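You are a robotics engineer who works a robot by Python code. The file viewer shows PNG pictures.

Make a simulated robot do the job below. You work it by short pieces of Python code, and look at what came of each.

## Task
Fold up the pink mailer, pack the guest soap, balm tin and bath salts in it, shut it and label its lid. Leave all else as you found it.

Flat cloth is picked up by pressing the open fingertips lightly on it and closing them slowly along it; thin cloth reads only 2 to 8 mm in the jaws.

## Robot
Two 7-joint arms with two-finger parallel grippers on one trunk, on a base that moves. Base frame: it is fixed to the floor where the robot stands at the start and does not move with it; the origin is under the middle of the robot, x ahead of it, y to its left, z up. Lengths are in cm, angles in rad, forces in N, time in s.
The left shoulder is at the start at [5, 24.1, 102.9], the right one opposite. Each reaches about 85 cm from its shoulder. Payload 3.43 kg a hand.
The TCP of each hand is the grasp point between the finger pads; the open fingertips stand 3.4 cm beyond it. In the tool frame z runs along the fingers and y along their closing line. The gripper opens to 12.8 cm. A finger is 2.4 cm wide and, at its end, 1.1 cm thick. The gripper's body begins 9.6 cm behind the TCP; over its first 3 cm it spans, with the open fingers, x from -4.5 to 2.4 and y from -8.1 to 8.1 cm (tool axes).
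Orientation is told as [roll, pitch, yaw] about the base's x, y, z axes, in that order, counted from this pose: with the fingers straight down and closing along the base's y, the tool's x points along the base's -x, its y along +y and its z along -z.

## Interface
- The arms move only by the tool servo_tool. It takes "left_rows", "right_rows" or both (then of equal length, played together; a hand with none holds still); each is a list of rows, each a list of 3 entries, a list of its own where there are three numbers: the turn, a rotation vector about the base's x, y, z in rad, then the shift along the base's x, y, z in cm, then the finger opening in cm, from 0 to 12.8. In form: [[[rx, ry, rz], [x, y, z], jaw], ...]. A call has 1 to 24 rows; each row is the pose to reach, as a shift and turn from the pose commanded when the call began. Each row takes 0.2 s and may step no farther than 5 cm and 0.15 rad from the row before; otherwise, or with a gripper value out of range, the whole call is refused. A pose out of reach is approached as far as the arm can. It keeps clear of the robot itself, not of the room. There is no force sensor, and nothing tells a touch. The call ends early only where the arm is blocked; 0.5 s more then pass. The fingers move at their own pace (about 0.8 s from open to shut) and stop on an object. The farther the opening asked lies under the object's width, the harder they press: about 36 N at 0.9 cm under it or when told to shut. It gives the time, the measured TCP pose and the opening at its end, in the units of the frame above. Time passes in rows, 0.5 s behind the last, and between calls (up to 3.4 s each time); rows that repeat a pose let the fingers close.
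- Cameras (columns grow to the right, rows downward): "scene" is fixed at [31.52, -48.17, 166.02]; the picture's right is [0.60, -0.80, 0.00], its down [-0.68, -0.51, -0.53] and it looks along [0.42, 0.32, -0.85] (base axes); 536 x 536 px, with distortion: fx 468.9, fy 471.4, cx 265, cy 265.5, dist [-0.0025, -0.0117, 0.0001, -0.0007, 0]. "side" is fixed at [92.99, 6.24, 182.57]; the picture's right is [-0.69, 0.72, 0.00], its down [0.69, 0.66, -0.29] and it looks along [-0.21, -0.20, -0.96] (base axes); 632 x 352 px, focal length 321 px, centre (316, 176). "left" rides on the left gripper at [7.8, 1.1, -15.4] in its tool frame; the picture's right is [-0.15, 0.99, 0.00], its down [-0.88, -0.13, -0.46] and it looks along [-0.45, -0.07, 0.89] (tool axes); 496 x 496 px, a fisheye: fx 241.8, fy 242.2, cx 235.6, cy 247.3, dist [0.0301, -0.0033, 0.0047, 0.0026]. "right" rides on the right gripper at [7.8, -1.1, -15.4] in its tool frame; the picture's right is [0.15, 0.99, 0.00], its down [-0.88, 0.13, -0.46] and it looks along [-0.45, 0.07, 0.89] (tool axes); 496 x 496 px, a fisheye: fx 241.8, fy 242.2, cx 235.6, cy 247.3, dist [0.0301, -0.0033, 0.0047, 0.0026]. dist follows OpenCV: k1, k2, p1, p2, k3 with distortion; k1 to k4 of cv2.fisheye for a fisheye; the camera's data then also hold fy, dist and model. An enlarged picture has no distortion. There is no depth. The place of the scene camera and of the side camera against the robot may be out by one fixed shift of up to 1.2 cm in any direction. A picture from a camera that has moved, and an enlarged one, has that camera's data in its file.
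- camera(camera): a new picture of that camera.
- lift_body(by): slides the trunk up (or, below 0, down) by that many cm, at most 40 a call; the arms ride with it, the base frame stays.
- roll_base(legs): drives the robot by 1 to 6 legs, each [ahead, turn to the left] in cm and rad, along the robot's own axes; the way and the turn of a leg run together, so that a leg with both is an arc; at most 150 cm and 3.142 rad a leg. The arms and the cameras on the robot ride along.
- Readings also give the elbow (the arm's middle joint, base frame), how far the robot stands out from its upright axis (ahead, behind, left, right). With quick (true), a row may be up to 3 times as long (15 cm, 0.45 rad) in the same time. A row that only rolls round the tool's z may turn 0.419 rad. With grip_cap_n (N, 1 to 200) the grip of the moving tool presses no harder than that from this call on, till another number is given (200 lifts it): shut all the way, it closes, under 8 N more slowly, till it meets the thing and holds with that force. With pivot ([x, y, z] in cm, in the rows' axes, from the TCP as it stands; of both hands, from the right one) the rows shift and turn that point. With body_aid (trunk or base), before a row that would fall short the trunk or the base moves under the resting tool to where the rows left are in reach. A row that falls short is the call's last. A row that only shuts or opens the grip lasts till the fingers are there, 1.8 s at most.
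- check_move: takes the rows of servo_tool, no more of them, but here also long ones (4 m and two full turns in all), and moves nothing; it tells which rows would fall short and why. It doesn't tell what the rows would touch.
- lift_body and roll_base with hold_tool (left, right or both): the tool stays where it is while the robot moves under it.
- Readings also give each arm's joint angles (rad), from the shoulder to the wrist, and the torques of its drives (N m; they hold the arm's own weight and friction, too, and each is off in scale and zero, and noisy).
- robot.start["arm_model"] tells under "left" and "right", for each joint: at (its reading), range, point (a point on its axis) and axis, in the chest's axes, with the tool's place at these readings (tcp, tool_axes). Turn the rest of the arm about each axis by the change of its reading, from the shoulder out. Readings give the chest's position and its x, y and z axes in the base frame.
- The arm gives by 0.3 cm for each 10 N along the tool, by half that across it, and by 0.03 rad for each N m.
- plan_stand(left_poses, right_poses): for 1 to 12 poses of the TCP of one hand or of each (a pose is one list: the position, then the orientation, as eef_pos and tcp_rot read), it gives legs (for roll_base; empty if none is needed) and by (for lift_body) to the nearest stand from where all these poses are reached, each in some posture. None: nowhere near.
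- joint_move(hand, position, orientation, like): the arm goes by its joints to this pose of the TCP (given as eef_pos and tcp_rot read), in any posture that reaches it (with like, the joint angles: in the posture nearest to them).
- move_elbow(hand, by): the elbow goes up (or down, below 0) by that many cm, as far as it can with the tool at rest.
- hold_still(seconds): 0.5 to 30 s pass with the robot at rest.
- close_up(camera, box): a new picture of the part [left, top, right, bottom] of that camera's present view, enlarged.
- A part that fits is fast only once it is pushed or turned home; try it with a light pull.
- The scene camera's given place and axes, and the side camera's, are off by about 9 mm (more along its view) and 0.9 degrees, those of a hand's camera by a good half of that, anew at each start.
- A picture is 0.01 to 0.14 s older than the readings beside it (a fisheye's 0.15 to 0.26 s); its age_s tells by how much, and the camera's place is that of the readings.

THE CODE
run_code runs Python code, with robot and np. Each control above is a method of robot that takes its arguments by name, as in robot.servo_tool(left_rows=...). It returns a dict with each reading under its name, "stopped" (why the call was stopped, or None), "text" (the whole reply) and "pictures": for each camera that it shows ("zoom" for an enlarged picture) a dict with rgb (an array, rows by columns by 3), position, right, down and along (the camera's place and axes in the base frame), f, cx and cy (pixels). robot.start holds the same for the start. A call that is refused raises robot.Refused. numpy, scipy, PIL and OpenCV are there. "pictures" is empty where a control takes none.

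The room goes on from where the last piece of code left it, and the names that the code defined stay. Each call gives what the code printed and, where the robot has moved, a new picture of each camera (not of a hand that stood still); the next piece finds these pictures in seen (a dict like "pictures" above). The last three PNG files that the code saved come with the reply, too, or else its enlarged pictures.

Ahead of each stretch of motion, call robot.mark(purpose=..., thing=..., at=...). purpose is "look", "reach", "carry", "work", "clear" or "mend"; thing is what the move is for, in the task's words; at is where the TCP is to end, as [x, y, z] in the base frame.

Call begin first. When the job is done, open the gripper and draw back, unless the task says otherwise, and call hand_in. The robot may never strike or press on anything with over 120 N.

Request:
begin()

```text
The code runs in /workdir/runs/start0.
t: 0.0
left_eef_pos: [37.1, 3.83, 100.12]
left_tcp_rot: [0.001, 0.001, -0.001]
left_width: 12.78
left_joint angles: [1.794, 0.272, -1.147, 1.7, -1.267, 2.011, -1.599]
left_joint torques: [10.71, 1.77, 3.66, -1.92, 0.02, -0.16, -0.02]
left_elbow: [34.37, 30.72, 110.23]
right_eef_pos: [40.94, -40.14, 94.61]
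right_tcp_rot: [0.0, 0.0, -0.002]
right_width: 12.79
right_joint angles: [1.712, 1.232, -1.248, 1.749, 1.709, -2.011, 0.555]
right_joint torques: [8.72, -1.33, 4.82, 0.18, 0.12, -0.11, -0.06]
right_elbow: [16.94, -52.95, 105.42]
trunk travel left (down, up): [-20.0, 20.1]
robot x, y, heading: [-0.09, -0.47, -0.002]
stands out: [45.6, 28.0, 37.0, 59.1]
chest position: [0.01, 0.02, 102.82]
chest axes: [[1.0, 0.0, 0.0], [0.0, 1.0, 0.0], [0.0, 0.0, 1.0]]
at 0 s; pictures: scene, right, left, side
```

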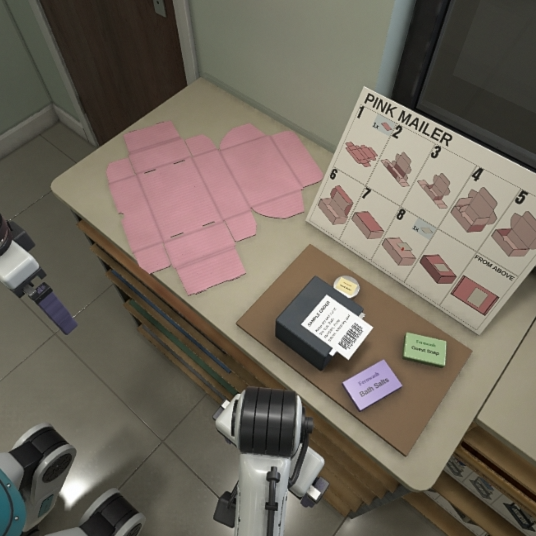

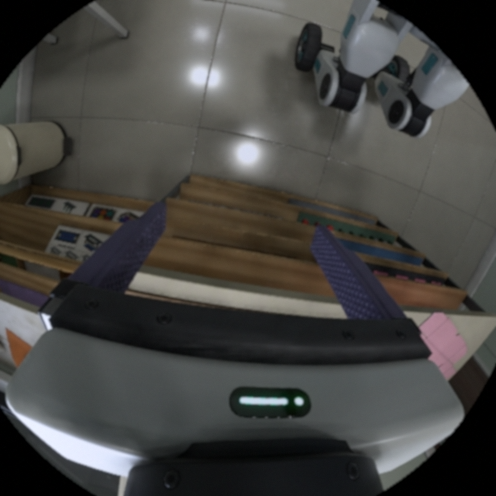

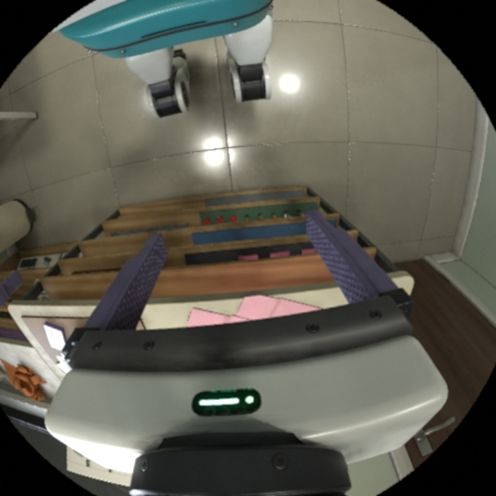

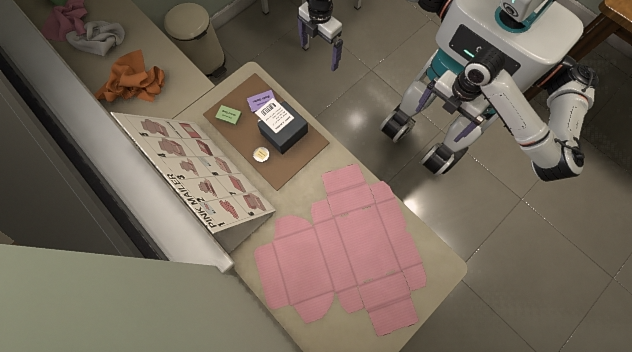

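```python
import numpy as np, cv2
from PIL import Image
print(robot.start.keys())
for k,v in robot.start['pictures'].items():
    print(k,{a:(b if a!='rgb' else b.shape) for a,b in v.items()})
print(robot.start['arm_model'])
Z={}
def zoom(cam,box,name):
    r=robot.close_up(camera=cam,box=box)
    p=r['pictures']['zoom']; Z[name]=p
    Image.fromarray(p['rgb']).save(name+'.png')
    print(name,{a:(b if a!='rgb' else b.shape) for a,b in p.items()})
    return p
zoom('scene',[300,80,536,340],'card')
zoom('scene',[95,100,335,310],'blank')
zoom('side',[240,150,440,350],'blank_side')
```

```text
dict_keys(['stopped', 'text', 't', 'left_eef_pos', 'left_tcp_rot', 'left_width', 'left_joint angles', 'left_joint torques', 'left_elbow', 'right_eef_pos', 'right_tcp_rot', 'right_width', 'right_joint angles', 'right_joint torques', 'right_elbow', 'trunk travel left (down, up)', 'robot x, y, heading', 'stands out', 'chest position', 'chest axes', 'pictures', 'arm_model'])
scene {'position': array([ 31.52, -48.17, 166.02]), 'right': array([ 0.6023, -0.7983,  0.    ]), 'down': array([-0.6791, -0.5124, -0.5257]), 'along': array([ 0.4196,  0.3166, -0.8507]), 'f': 468.9, 'cx': 265.0, 'cy': 265.5, 'fy': 471.4, 'dist': array([-0.0025, -0.0117,  0.0001, -0.0007,  0.    ]), 'model': 'radial', 'age_s': 0.089, 'rgb': (536, 536, 3)}
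right {'position': array([ 33.14, -41.26, 109.98]), 'right': array([-0.1469,  0.9891, -0.0026]), 'down': array([0.88  , 0.1319, 0.4562]), 'along': array([ 0.4516,  0.0647, -0.8899]), 'f': 241.8, 'cx': 235.6, 'cy': 247.3, 'fy': 242.2, 'dist': array([ 0.0301, -0.0033,  0.0047,  0.0026]), 'model': 'fisheye', 'age_s': 0.198, 'rgb': (496, 496, 3)}
left {'position': array([ 29.32,   4.86, 115.48]), 'right': array([ 1.456e-01,  9.894e-01, -2.000e-04]), 'down': array([ 0.8806, -0.1296,  0.4557]), 'along': array([ 0.4508, -0.0666, -0.8901]), 'f': 241.8, 'cx': 235.6, 'cy': 247.3, 'fy': 242.2, 'dist': array([ 0.0301, -0.0033,  0.0047,  0.0026]), 'model': 'fisheye', 'age_s': 0.19, 'rgb': (496, 496, 3)}
side {'position': array([ 92.99,   6.24, 182.57]), 'right': array([-0.6925,  0.7214,  0.    ]), 'down': array([ 0.6893,  0.6617, -0.2949]), 'along': array([-0.2128, -0.2042, -0.9555]), 'f': 320.9, 'cx': 316.0, 'cy': 176.0, 'age_s': 0.065, 'rgb': (352, 632, 3)}
{'left': {'at': [1.7949, 0.2714, -1.14598, 1.69925, -1.26763, 2.00992, -1.59837], 'range': [[-1.15192, 2.96706], [-0.40143, 2.56563], [-2.56563, 2.56563], [0.03491, 2.51327], [-2.86234, 2.86234], [-2.00713, 2.00713], [-3.00197, 3.00197]], 'point': [[5.0, 17.68, 0.0], [5.0, 24.12, 0.0], [13.74, 26.61, 1.99], [34.41, 30.67, 7.55], [36.55, 22.29, 12.17], [37.06, 3.83, 20.84], [37.07, 3.83, 15.34]], 'axis': [[0.0, -1.0, 0.0], [-0.2222, 0.0, 0.975], [-0.9393, -0.2681, -0.2141], [0.3102, -0.3971, -0.8638], [-0.0251, 0.9049, -0.425], [0.9996, 0.0279, 0.0005], [-0.0005, -0.0002, 1.0]], 'slides': [False, False, False, False, False, False, False], 'tcp': [37.08, 3.84, -2.76], 'tool_axes': [[-1.0, -0.0003, -0.0005], [-0.0003, 1.0, 0.0002], [0.0005, 0.0002, -1.0]]}, 'right': {'at': [1.71252, 1.23203, -1.24774, 1.74934, 1.70798, -2.00992, 0.55554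], 'range': [[-1.15192, 2.96706], [-0.40143, 2.56563], [-2.56563, 2.56563], [0.03491, 2.51327], [-2.86234, 2.86234], [-2.00713, 2.00713], [-3.00197, 3.00197]], 'point': [[5.0, -17.67, 0.0], [5.0, -24.11, 0.0], [8.06, -32.89, 0.44], [16.88, -52.72, 2.34], [25.2, -49.88, 6.67], [40.89, -40.14, 15.34], [40.89, -40.14, 9.84]], 'axis': [[0.0, -1.0, 0.0], [0.1413, 0.0, -0.99], [0.3289, -0.9432, 0.0469], [-0.4303, -0.1055, 0.8965], [0.7688, 0.4776, 0.4252], [0.5274, -0.8496, 0.0008], [0.0004, -0.0007, -1.0]], 'slides': [False, False, False, False, False, False, False], 'tcp': [40.9, -40.15, -8.26], 'tool_axes': [[-1.0, 0.0, -0.0004], [0.0, 1.0, -0.0007], [0.0004, -0.0007, -1.0]]}}
card {'position': array([ 31.52, -48.17, 166.02]), 'right': array([ 0.6023, -0.7983,  0.    ]), 'down': array([-0.6791, -0.5124, -0.5257]), 'along': array([ 0.4196,  0.3166, -0.8507]), 'f': 967.6, 'cx': -34.7, 'cy': 382.5, 'age_s': 0.089, 'rgb': (536, 536, 3)}
blank {'position': array([ 31.52, -48.17, 166.02]), 'right': array([ 0.6023, -0.7983,  0.    ]), 'down': array([-0.6791, -0.5124, -0.5257]), 'along': array([ 0.4196,  0.3166, -0.8507]), 'f': 1046.6, 'cx': 379.4, 'cy': 402.4, 'age_s': 0.089, 'rgb': (536, 536, 3)}
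blank_side {'position': array([ 92.99,   6.24, 182.57]), 'right': array([-0.6925,  0.7214,  0.    ]), 'down': array([ 0.6893,  0.6617, -0.2949]), 'along': array([-0.2128, -0.2042, -0.9555]), 'f': 564.8, 'cx': 273.8, 'cy': 45.8, 'age_s': 0.065, 'rgb': (352, 632, 3)}
at 0 s; pictures: card.png, blank.png, blank_side.png
```

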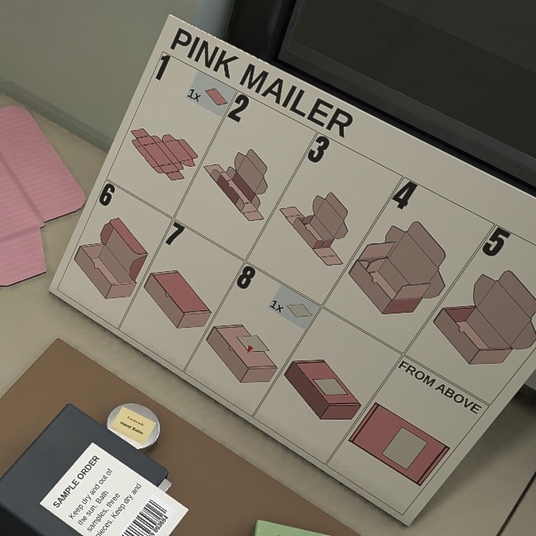

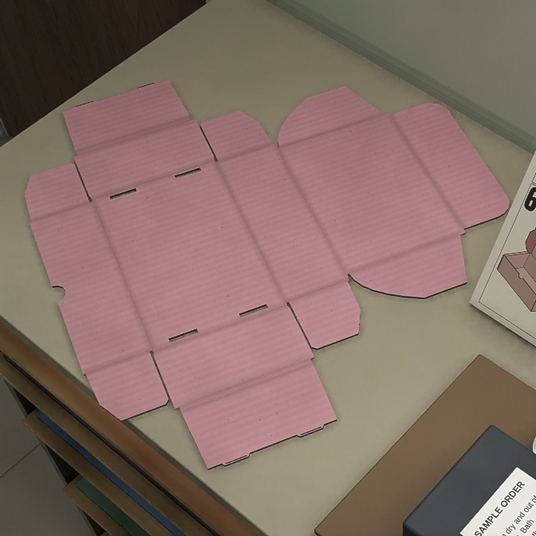

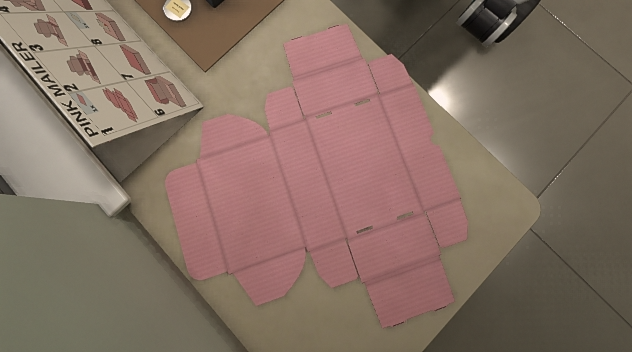

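```python
zoom('scene',[335,100,425,190],'c1')
zoom('scene',[410,140,510,240],'c2')
zoom('scene',[310,165,410,265],'c3')
```

```text
c1 {'position': array([ 31.52, -48.17, 166.02]), 'right': array([ 0.6023, -0.7983,  0.    ]), 'down': array([-0.6791, -0.5124, -0.5257]), 'along': array([ 0.4196,  0.3166, -0.8507]), 'f': 2783.7, 'cx': -415.9, 'cy': 980.5, 'age_s': 0.089, 'rgb': (536, 536, 3)}
c2 {'position': array([ 31.52, -48.17, 166.02]), 'right': array([ 0.6023, -0.7983,  0.    ]), 'down': array([-0.6791, -0.5124, -0.5257]), 'along': array([ 0.4196,  0.3166, -0.8507]), 'f': 2496.9, 'cx': -773.2, 'cy': 668.9, 'age_s': 0.089, 'rgb': (536, 536, 3)}
c3 {'position': array([ 31.52, -48.17, 166.02]), 'right': array([ 0.6023, -0.7983,  0.    ]), 'down': array([-0.6791, -0.5124, -0.5257]), 'along': array([ 0.4196,  0.3166, -0.8507]), 'f': 2509.2, 'cx': -241.0, 'cy': 537.0, 'age_s': 0.089, 'rgb': (536, 536, 3)}
at 0 s; pictures: c1.png, c2.png, c3.png
```

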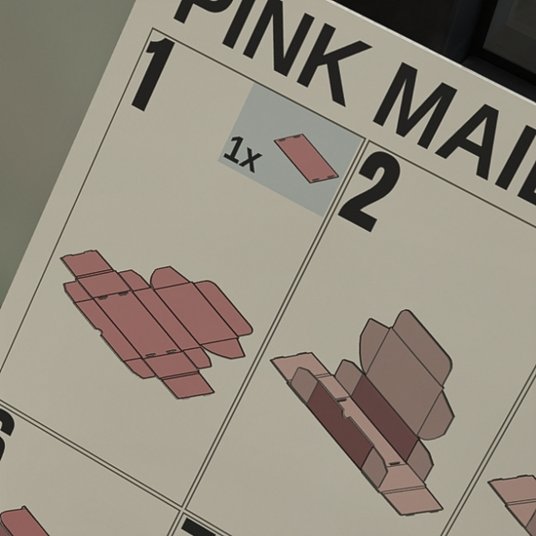

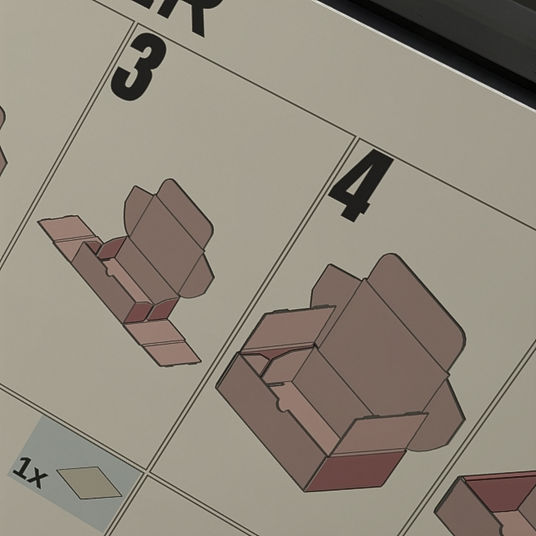

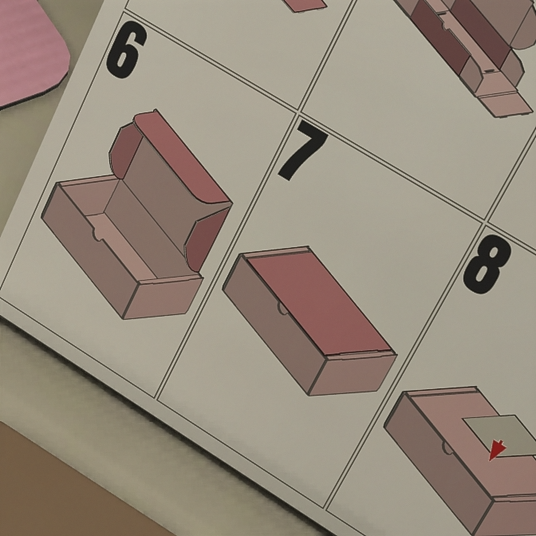

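```python
zoom('scene',[446,175,536,265],'c4')
zoom('scene',[380,205,510,335],'c5')
zoom('scene',[260,260,460,420],'goods')
```

```text
c4 {'position': array([ 31.52, -48.17, 166.02]), 'right': array([ 0.6023, -0.7983,  0.    ]), 'down': array([-0.6791, -0.5124, -0.5257]), 'along': array([ 0.4196,  0.3166, -0.8507]), 'f': 2768.6, 'cx': -1070.2, 'cy': 536.1, 'age_s': 0.089, 'rgb': (536, 536, 3)}
c5 {'position': array([ 31.52, -48.17, 166.02]), 'right': array([ 0.6023, -0.7983,  0.    ]), 'down': array([-0.6791, -0.5124, -0.5257]), 'along': array([ 0.4196,  0.3166, -0.8507]), 'f': 1924.3, 'cx': -472.3, 'cy': 249.5, 'age_s': 0.089, 'rgb': (536, 536, 3)}
goods {'position': array([ 31.52, -48.17, 166.02]), 'right': array([ 0.6023, -0.7983,  0.    ]), 'down': array([-0.6791, -0.5124, -0.5257]), 'along': array([ 0.4196,  0.3166, -0.8507]), 'f': 1253.6, 'cx': 13.3, 'cy': 69.5, 'age_s': 0.089, 'rgb': (536, 536, 3)}
at 0 s; pictures: c4.png, c5.png, goods.png
```

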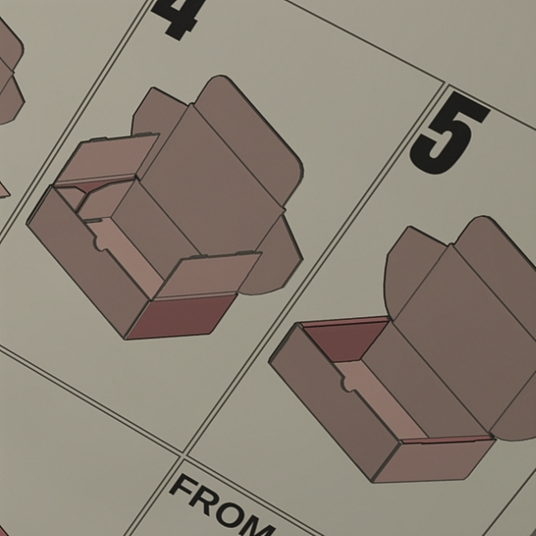

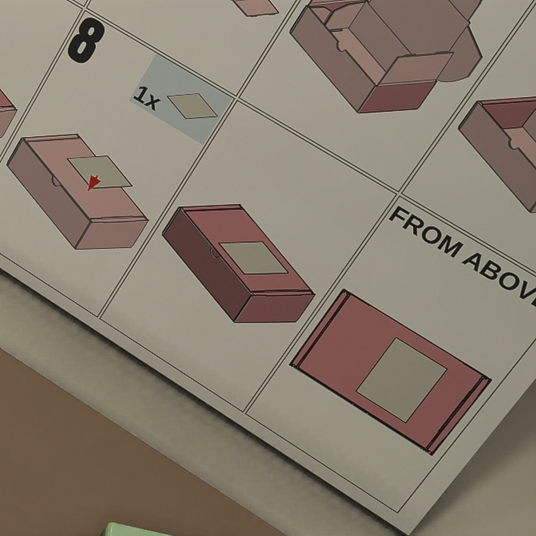

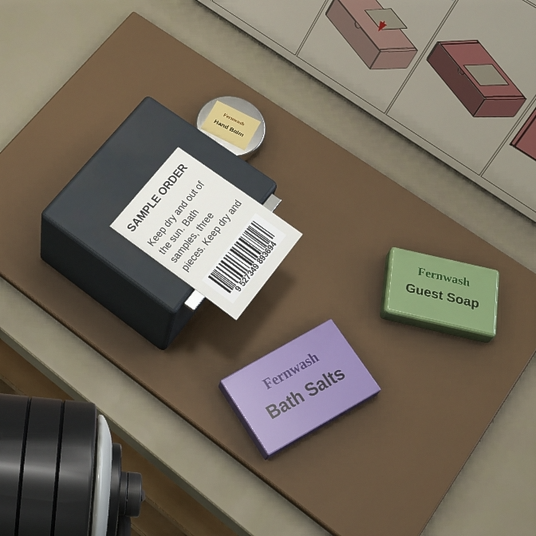

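```python
def ray(p,u,v):
    f=p['f']; fy=p.get('fy',f)
    x=(u-p['cx'])/f; y=(v-p['cy'])/fy
    m=p.get('model')
    if m=='radial':
        K=np.array([[f,0,p['cx']],[0,fy,p['cy']],[0,0,1.]])
        x,y=cv2.undistortPoints(np.array([[[u,v]]],float),K,np.array(p['dist']))[0,0]
    elif m=='fisheye':
        td=np.hypot(x,y); th=td; k=p['dist']
        for i in range(20):
            th=th-(th*(1+k[0]*th**2+k[1]*th**4+k[2]*th**6+k[3]*th**8)-td)/(1+3*k[0]*th**2+5*k[1]*th**4+7*k[2]*th**6+9*k[3]*th**8)
        s=np.sin(th)/max(td,1e-9)
        d=x*s*np.array(p['right'])+y*s*np.array(p['down'])+np.cos(th)*np.array(p['along'])
        return np.array(p['position'],float),d/np.linalg.norm(d)
    d=x*np.array(p['right'])+y*np.array(p['down'])+np.array(p['along'])
    return np.array(p['position'],float),d/np.linalg.norm(d)
def proj(p,X):
    X=np.atleast_2d(np.array(X,float))-np.array(p['position'])
    c=np.stack([X@np.array(p['right']),X@np.array(p['down']),X@np.array(p['along'])],1)
    f=p['f']; fy=p.get('fy',f); m=p.get('model')
    if m=='fisheye':
        r=np.hypot(c[:,0],c[:,1]); th=np.arctan2(r,c[:,2]); k=p['dist']
        td=th*(1+k[0]*th**2+k[1]*th**4+k[2]*th**6+k[3]*th**8)
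        x=c[:,0]/np.maximum(r,1e-9)*td; y=c[:,1]/np.maximum(r,1e-9)*td
    else:
        x=c[:,0]/c[:,2]; y=c[:,1]/c[:,2]
        if m=='radial':
            k1,k2,p1,p2,k3=p['dist']; r2=x*x+y*y; g=1+k1*r2+k2*r2**2+k3*r2**3
            x,y=x*g+2*p1*x*y+p2*(r2+2*x*x), y*g+p1*(r2+2*y*y)+2*p2*x*y
    return np.stack([x*f+p['cx'],y*fy+p['cy']],1)
def onz(p,u,v,z):
    o,d=ray(p,u,v); return o+d*(z-o[2])/d[2]
def tri(*obs):
    A=np.zeros((3,3));b=np.zeros(3); R=[]
    for p,u,v in obs:
        o,d=ray(p,u,v); M=np.eye(3)-np.outer(d,d); A+=M;b+=M@o; R.append((M,o))
    X=np.linalg.solve(A,b)
    return X,[round(float(np.linalg.norm(M@(X-o))),2) for M,o in R]
np.set_printoptions(precision=2,suppress=True)
def zoom(cam,box,name,up=1,pr=False):
    r=robot.close_up(camera=cam,box=[int(b) for b in box])
    p=r['pictures']['zoom']; Z[name]=p
    im=Image.fromarray(p['rgb'])
    if up!=1: im=im.resize((im.width*up,im.height*up),Image.BICUBIC)
    im.save(name+'.png')
    return p
zoom('scene',[100,110,220,230],'s1',2)
zoom('scene',[130,185,250,305],'s2',2)
zoom('scene',[205,110,325,230],'s3',2)
```

```text
at 0 s; pictures: s1.png, s2.png, s3.png
```

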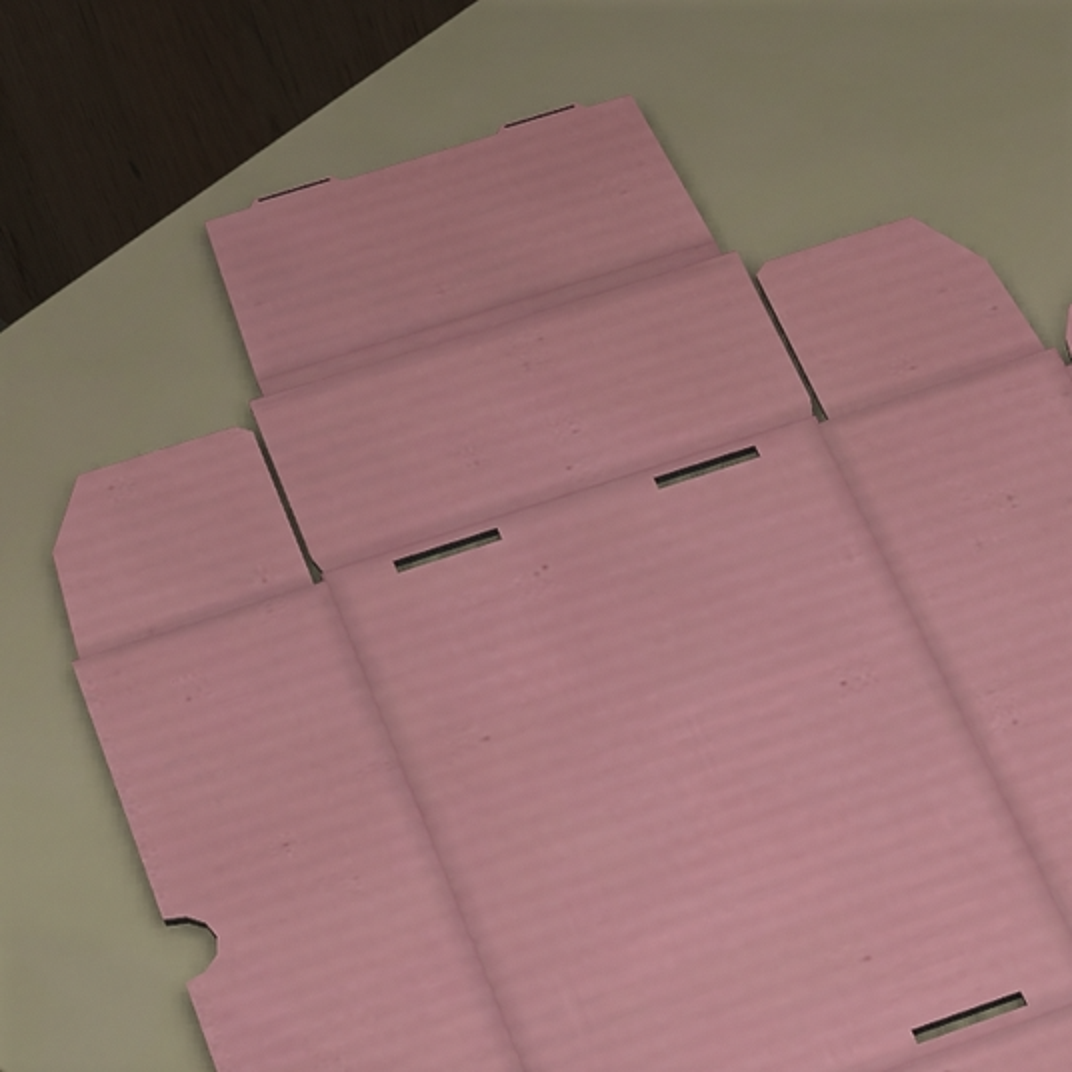

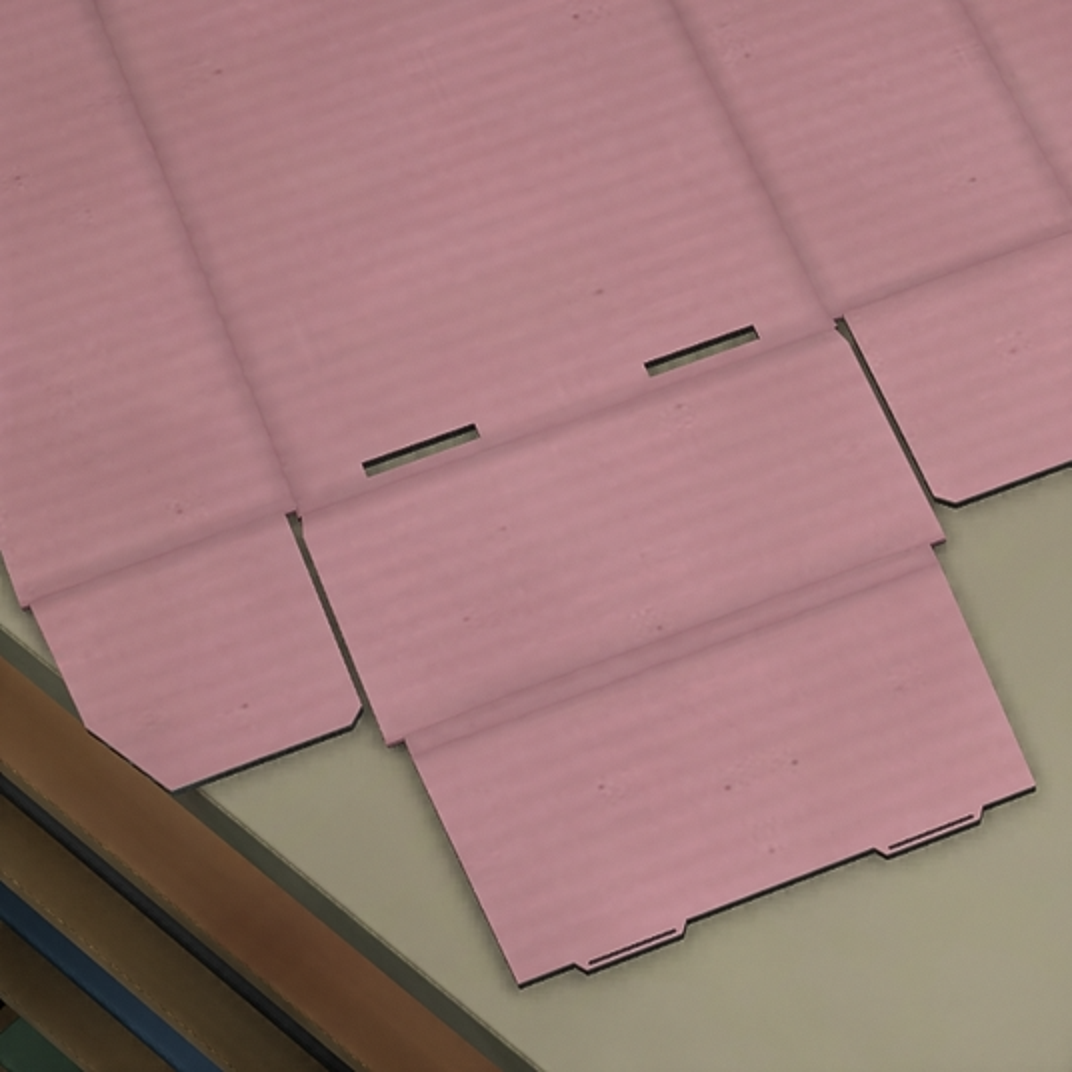

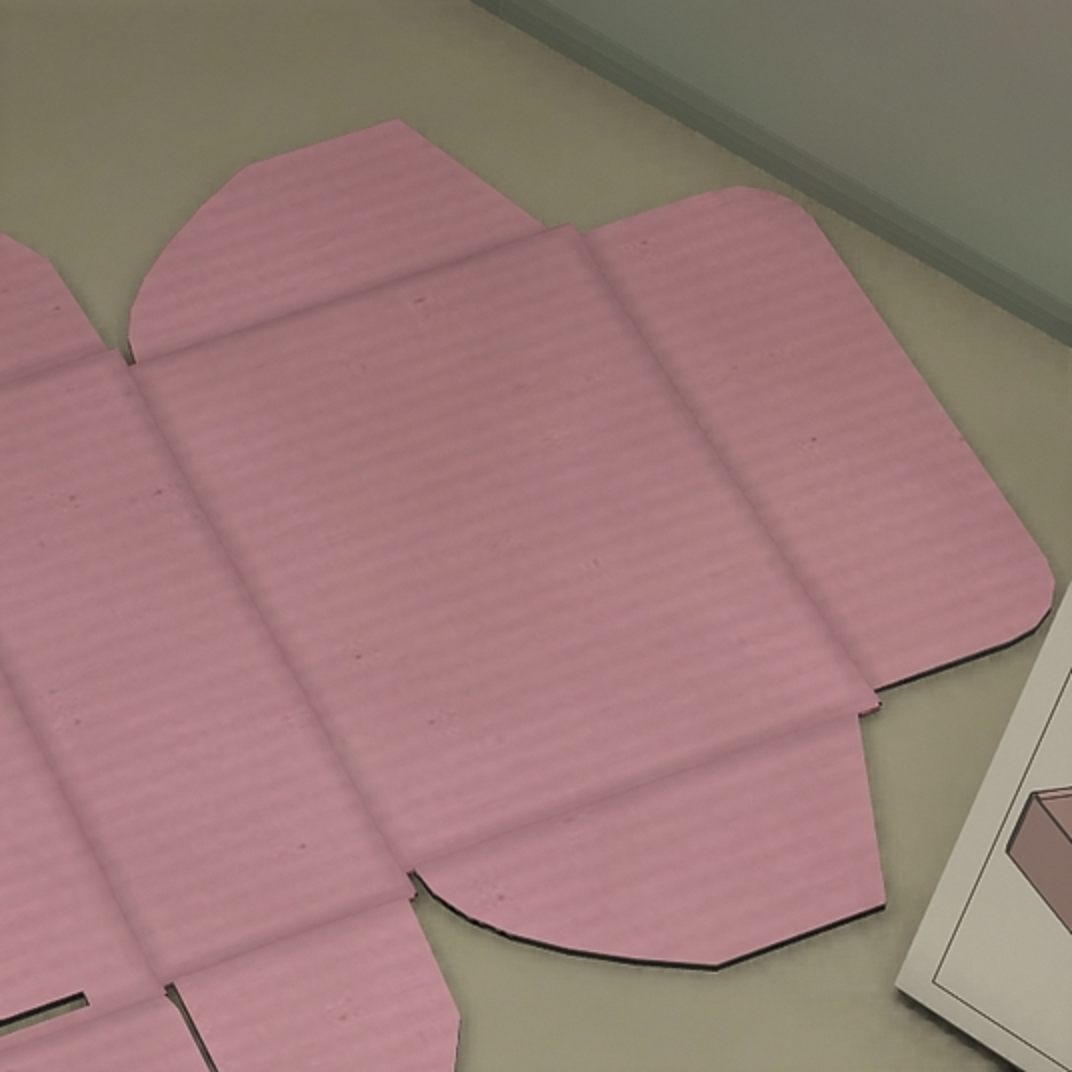

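```python
zoom('side',[290,155,450,245],'d1',2)
zoom('side',[300,250,460,340],'d2',2)
zoom('side',[195,80,355,190],'d3',2)
```

```text
at 0 s; pictures: d1.png, d2.png, d3.png
```

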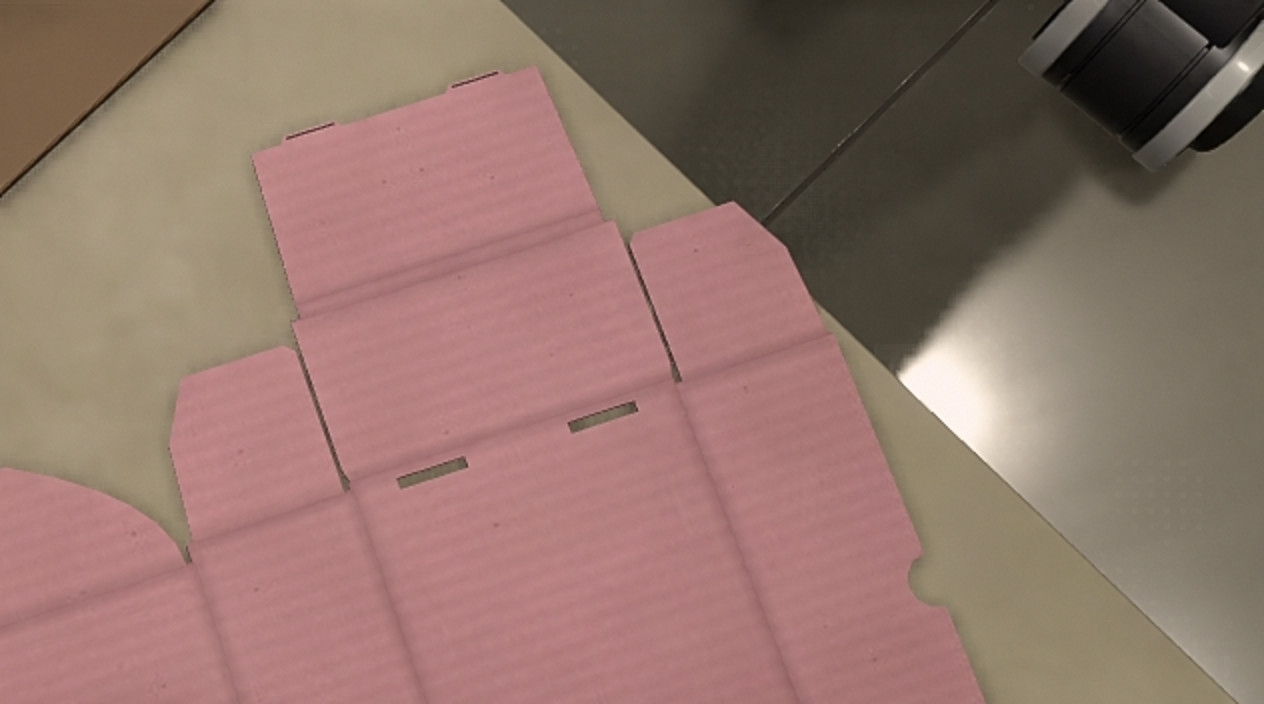

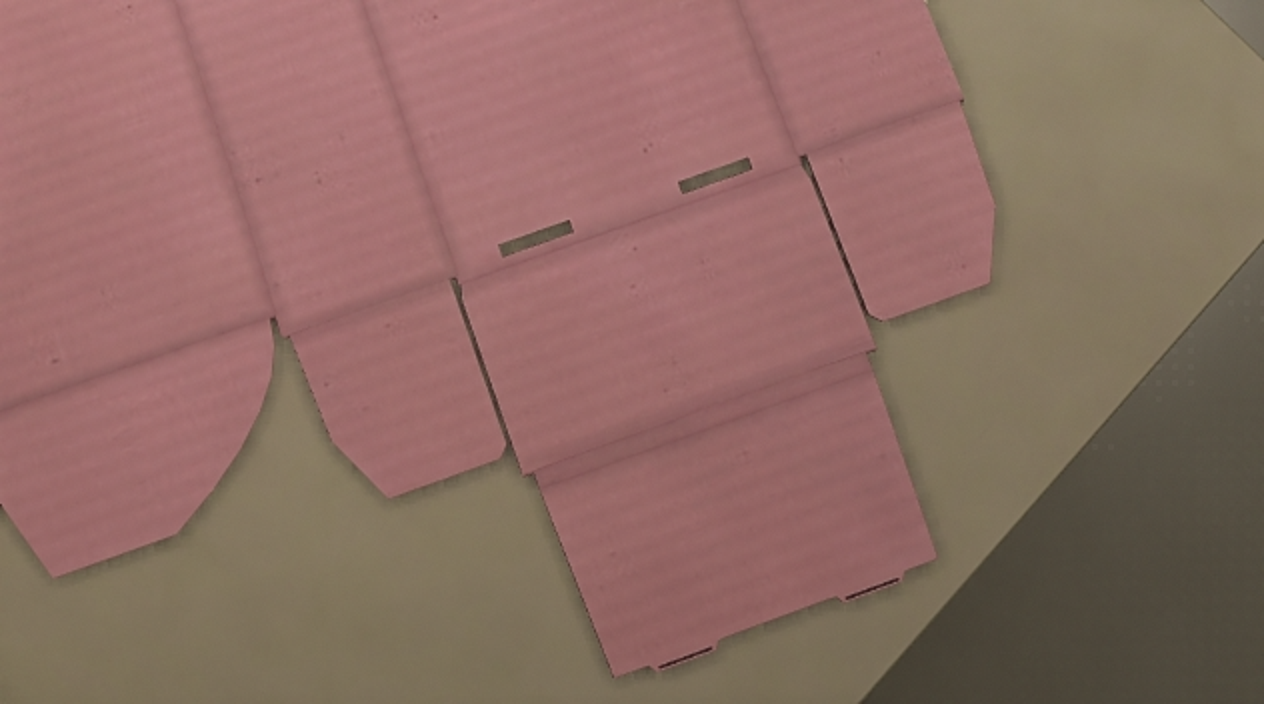

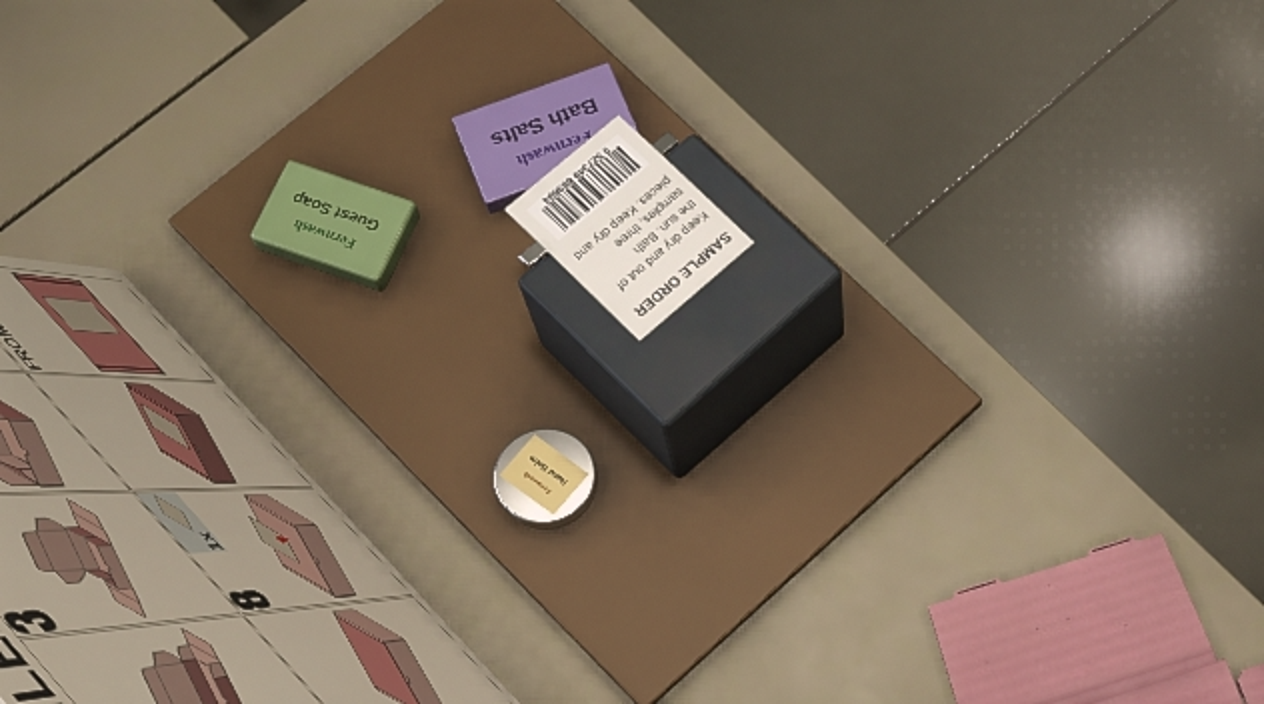

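```python
def P2(n,u,v): return (Z[n],(u+.5)/2-.5,(v+.5)/2-.5)
pairs={
'innerL_front':(P2('s1',206,223),P2('d2',936,557)),
'innerL_back':(P2('s1',633,96),P2('d2',613,678)),
'outerL_front':(P2('s1',250,403),P2('d2',876,349)),
'outerL_back':(P2('s1',738,252),P2('d2',523,475)),
'frontL_top':(P2('s1',73,662),P2('d2',964,100)),
'earFL_c1':(P2('s1',77,474),P2('d2',990,283)),
'earBL_c1':(P2('s1',912,217),P2('d2',389,498)),
'innerR_front':(P2('s2',519,985),P2('d1',537,66)),
'innerR_back':(P2('s2',1035,786),P2('d1',252,155)),
'outerR_front':(P2('s2',386,742),P2('d1',614,220)),
'outerR_back':(P2('s2',945,539),P2('d1',291,322)),
'frontR_top':(P2('s2',22,606),P2('d1',834,334)),
'earFR_c1':(P2('s2',173,790),P2('d1',734,201)),
'dustL_tip':(P2('s3',399,119),P2('d2',54,577)),
}
for k,v in pairs.items(): print(k,*tri(*v))
G=lambda u,v:(Z['goods'],u,v)
g={'label_c1':(G(178,147),P2('d3',640,340)),'label_c2':(G(110,226),P2('d3',753,242)),'label_c3':(G(236,320),P2('d3',620,115)),'label_c4':(G(303,234),P2('d3',505,208)),
'soap1':(G(391,247),P2('d3',380,281)),'soap2':(G(499,269),P2('d3',250,240)),'soap3':(G(496,331),P2('d3',290,160)),'soap4':(G(383,310),P2('d3',417,203)),
'salt2':(G(381,390),P2('d3',452,117)),'salt3':(G(268,455),P2('d3',609,63)),'salt1':(G(332,320),P2('d3',487,203)),
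'tin':(G(231,124),P2('d3',544,476)),'matFL':(G(134,12),P2('d3',648,708))}
for k,v in g.items(): print(k,*tri(*v))
```

```text
innerL_front [82.03 35.94 81.95] [0.56, 0.56]
innerL_back [93.34 30.03 81.72] [0.6, 0.6]
outerL_front [77.89 29.9  81.81] [0.52, 0.52]
outerL_back [90.42 23.19 81.71] [0.56, 0.56]
frontL_top [68.42 26.69 81.87] [0.45, 0.45]
earFL_c1 [73.07 31.51 82.03] [0.48, 0.48]
earBL_c1 [94.45 20.12 81.72] [0.55, 0.55]
innerR_front [57.87 -8.46 81.73] [0.19, 0.19]
innerR_back [ 69.11 -14.51  81.62] [0.21, 0.21]
outerR_front [60.78 -1.62 81.8 ] [0.22, 0.22]
outerR_back [73.26 -8.4  81.62] [0.25, 0.25]
frontR_top [58.27  8.06 81.83] [0.31, 0.31]
earFR_c1 [56.75  1.44 81.91] [0.26, 0.26]
dustL_tip [105.02  13.01  81.58] [0.58, 0.58]
label_c1 [ 70.86 -32.56  89.81] [0.1, 0.1]
label_c2 [ 63.19 -32.26  89.84] [0.04, 0.04]
label_c3 [ 62.74 -42.36  89.63] [0.04, 0.04]
label_c4 [ 70.46 -42.73  89.66] [0.07, 0.07]
soap1 [ 76.53 -47.75  83.35] [0.14, 0.14]
soap2 [ 79.7  -54.65  83.22] [0.13, 0.13]
soap3 [ 75.12 -56.44  83.71] [0.13, 0.13]
soap4 [ 72.01 -49.62  83.44] [0.04, 0.04]
salt2 [ 67.07 -52.25  83.17] [0.0, 0.0]
salt3 [ 58.78 -48.44  83.22] [0.02, 0.02]
salt1 [ 69.35 -47.12  83.12] [0.1, 0.1]
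tin [ 78.14 -33.33  83.47] [0.17, 0.17]
matFL [ 83.   -21.14  81.96] [0.36, 0.36]
at 0 s; pictures: none, as the robot has not moved
```

```python
def rectify(p,z,xr,yr,s=16,origin=(0,0),ang=0):
    # image: up=+x(local), left=+y(local)
    H=int((xr[1]-xr[0])*s); W=int((yr[1]-yr[0])*s)
    r,c=np.mgrid[0:H,0:W]
    a=xr[1]-r/s; b=yr[1]-c/s
    X=origin[0]+a*np.cos(ang)-b*np.sin(ang); Y=origin[1]+a*np.sin(ang)+b*np.cos(ang)
    uv=proj(p,np.stack([X.ravel(),Y.ravel(),np.full(X.size,z)],1)).astype(np.float32)
    im=cv2.remap(p['rgb'],uv[:,0].reshape(H,W),uv[:,1].reshape(H,W),cv2.INTER_CUBIC)
    return im
def grid(im,xr,yr,s,step=5):
    im=im.copy(); ov=im.copy()
    for x in range(int(np.ceil(xr[0]/step))*step,int(xr[1])+1,step):
        r=int(round((xr[1]-x)*s)); cv2.line(ov,(0,r),(im.shape[1],r),(255,255,0),1)
    for y in range(int(np.ceil(yr[0]/step))*step,int(yr[1])+1,step):
        c=int(round((yr[1]-y)*s)); cv2.line(ov,(c,0),(c,im.shape[0]),(255,255,0),1)
    im=cv2.addWeighted(im,.7,ov,.3,0)
    for x in range(int(np.ceil(xr[0]/step))*step,int(xr[1])+1,step):
        r=int(round((xr[1]-x)*s)); cv2.putText(im,str(x),(2,r-2),0,.4,(255,255,0),1)
    for y in range(int(np.ceil(yr[0]/step))*step,int(yr[1])+1,step):
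        c=int(round((yr[1]-y)*s)); cv2.putText(im,str(y),(c+2,12),0,.4,(255,255,0),1)
    return im
S0=robot.start['pictures']
xr=(45,125);yr=(-75,55)
Image.fromarray(grid(rectify(S0['side'],81.7,xr,yr,9),xr,yr,9,10)).save('top_side.png')
Image.fromarray(grid(rectify(S0['scene'],81.7,xr,yr,9),xr,yr,9,10)).save('top_scene.png')
pts={k:tri(*v)[0] for k,v in pairs.items()}
cen=(pts['outerL_front']+pts['outerL_back']+pts['outerR_front']+pts['outerR_back'])/4
d=(pts['innerL_front']+pts['innerL_back']-pts['innerR_front']-pts['innerR_back'])
ang=np.arctan2(d[1],d[0])-np.pi/2
print(cen,np.degrees(ang))
xr=(-18,38);yr=(-28,28)
Image.fromarray(grid(rectify(Z['blank'],81.75,xr,yr,18,cen,ang),xr,yr,18,2)).save('top_blank.png')
```

```text
[75.59 10.76 81.74] -28.545639343053853
at 0 s; pictures: top_side.png, top_scene.png, top_blank.png
```

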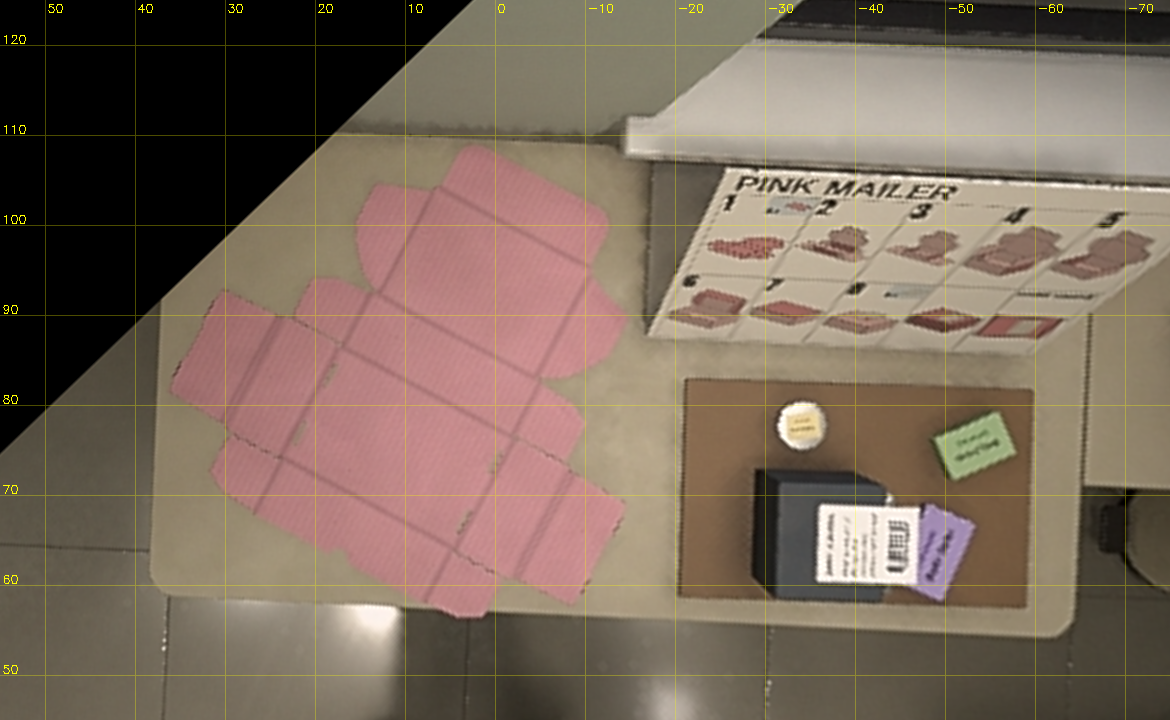

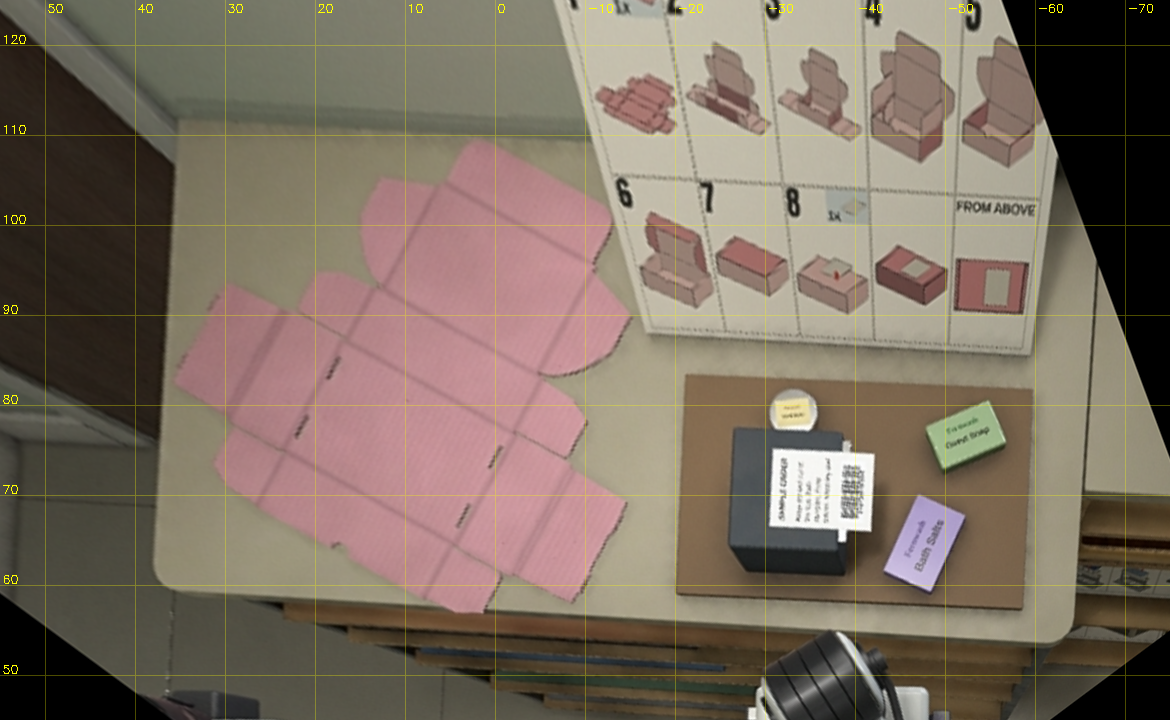

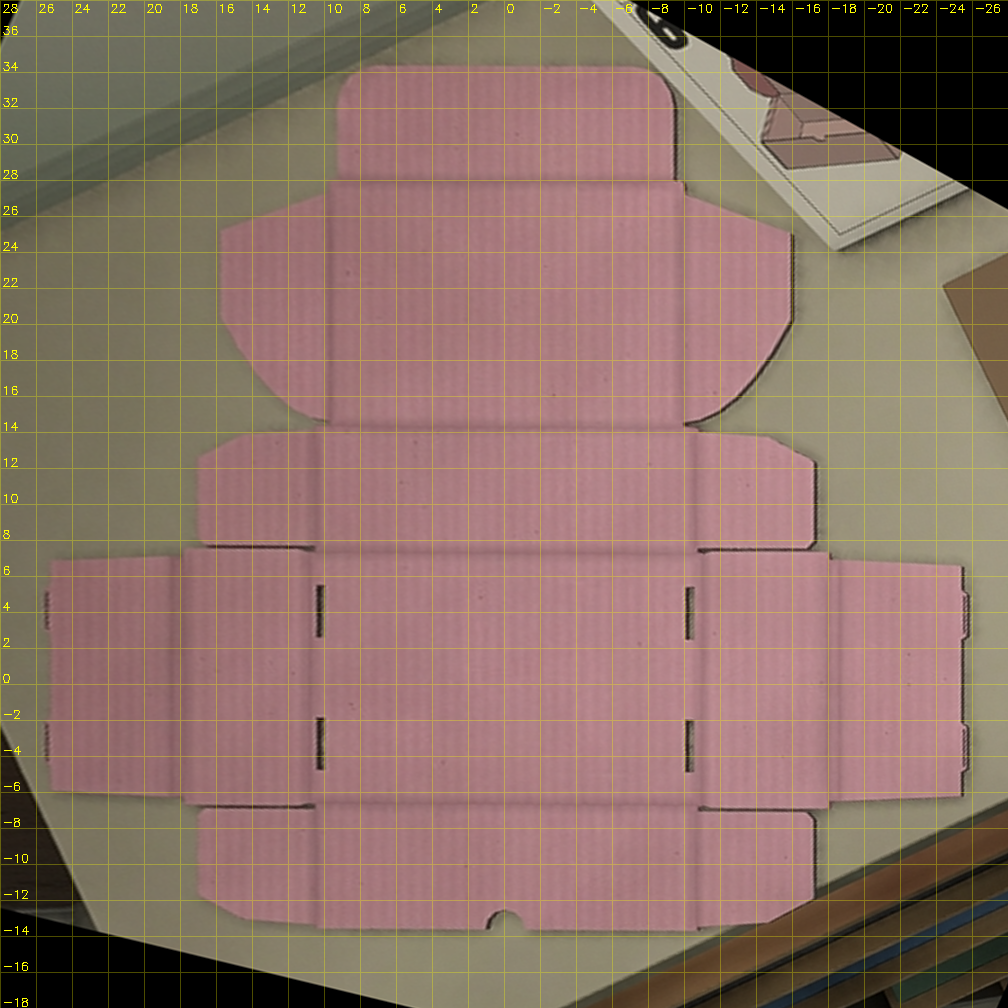

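```python
zoom('scene',[0,215,130,345],'gl',2)
zoom('side',[260,0,400,78],'gr',2)
zoom('side',[370,30,600,190],'rb',2)
```

```text
at 0 s; pictures: gl.png, gr.png, rb.png
```

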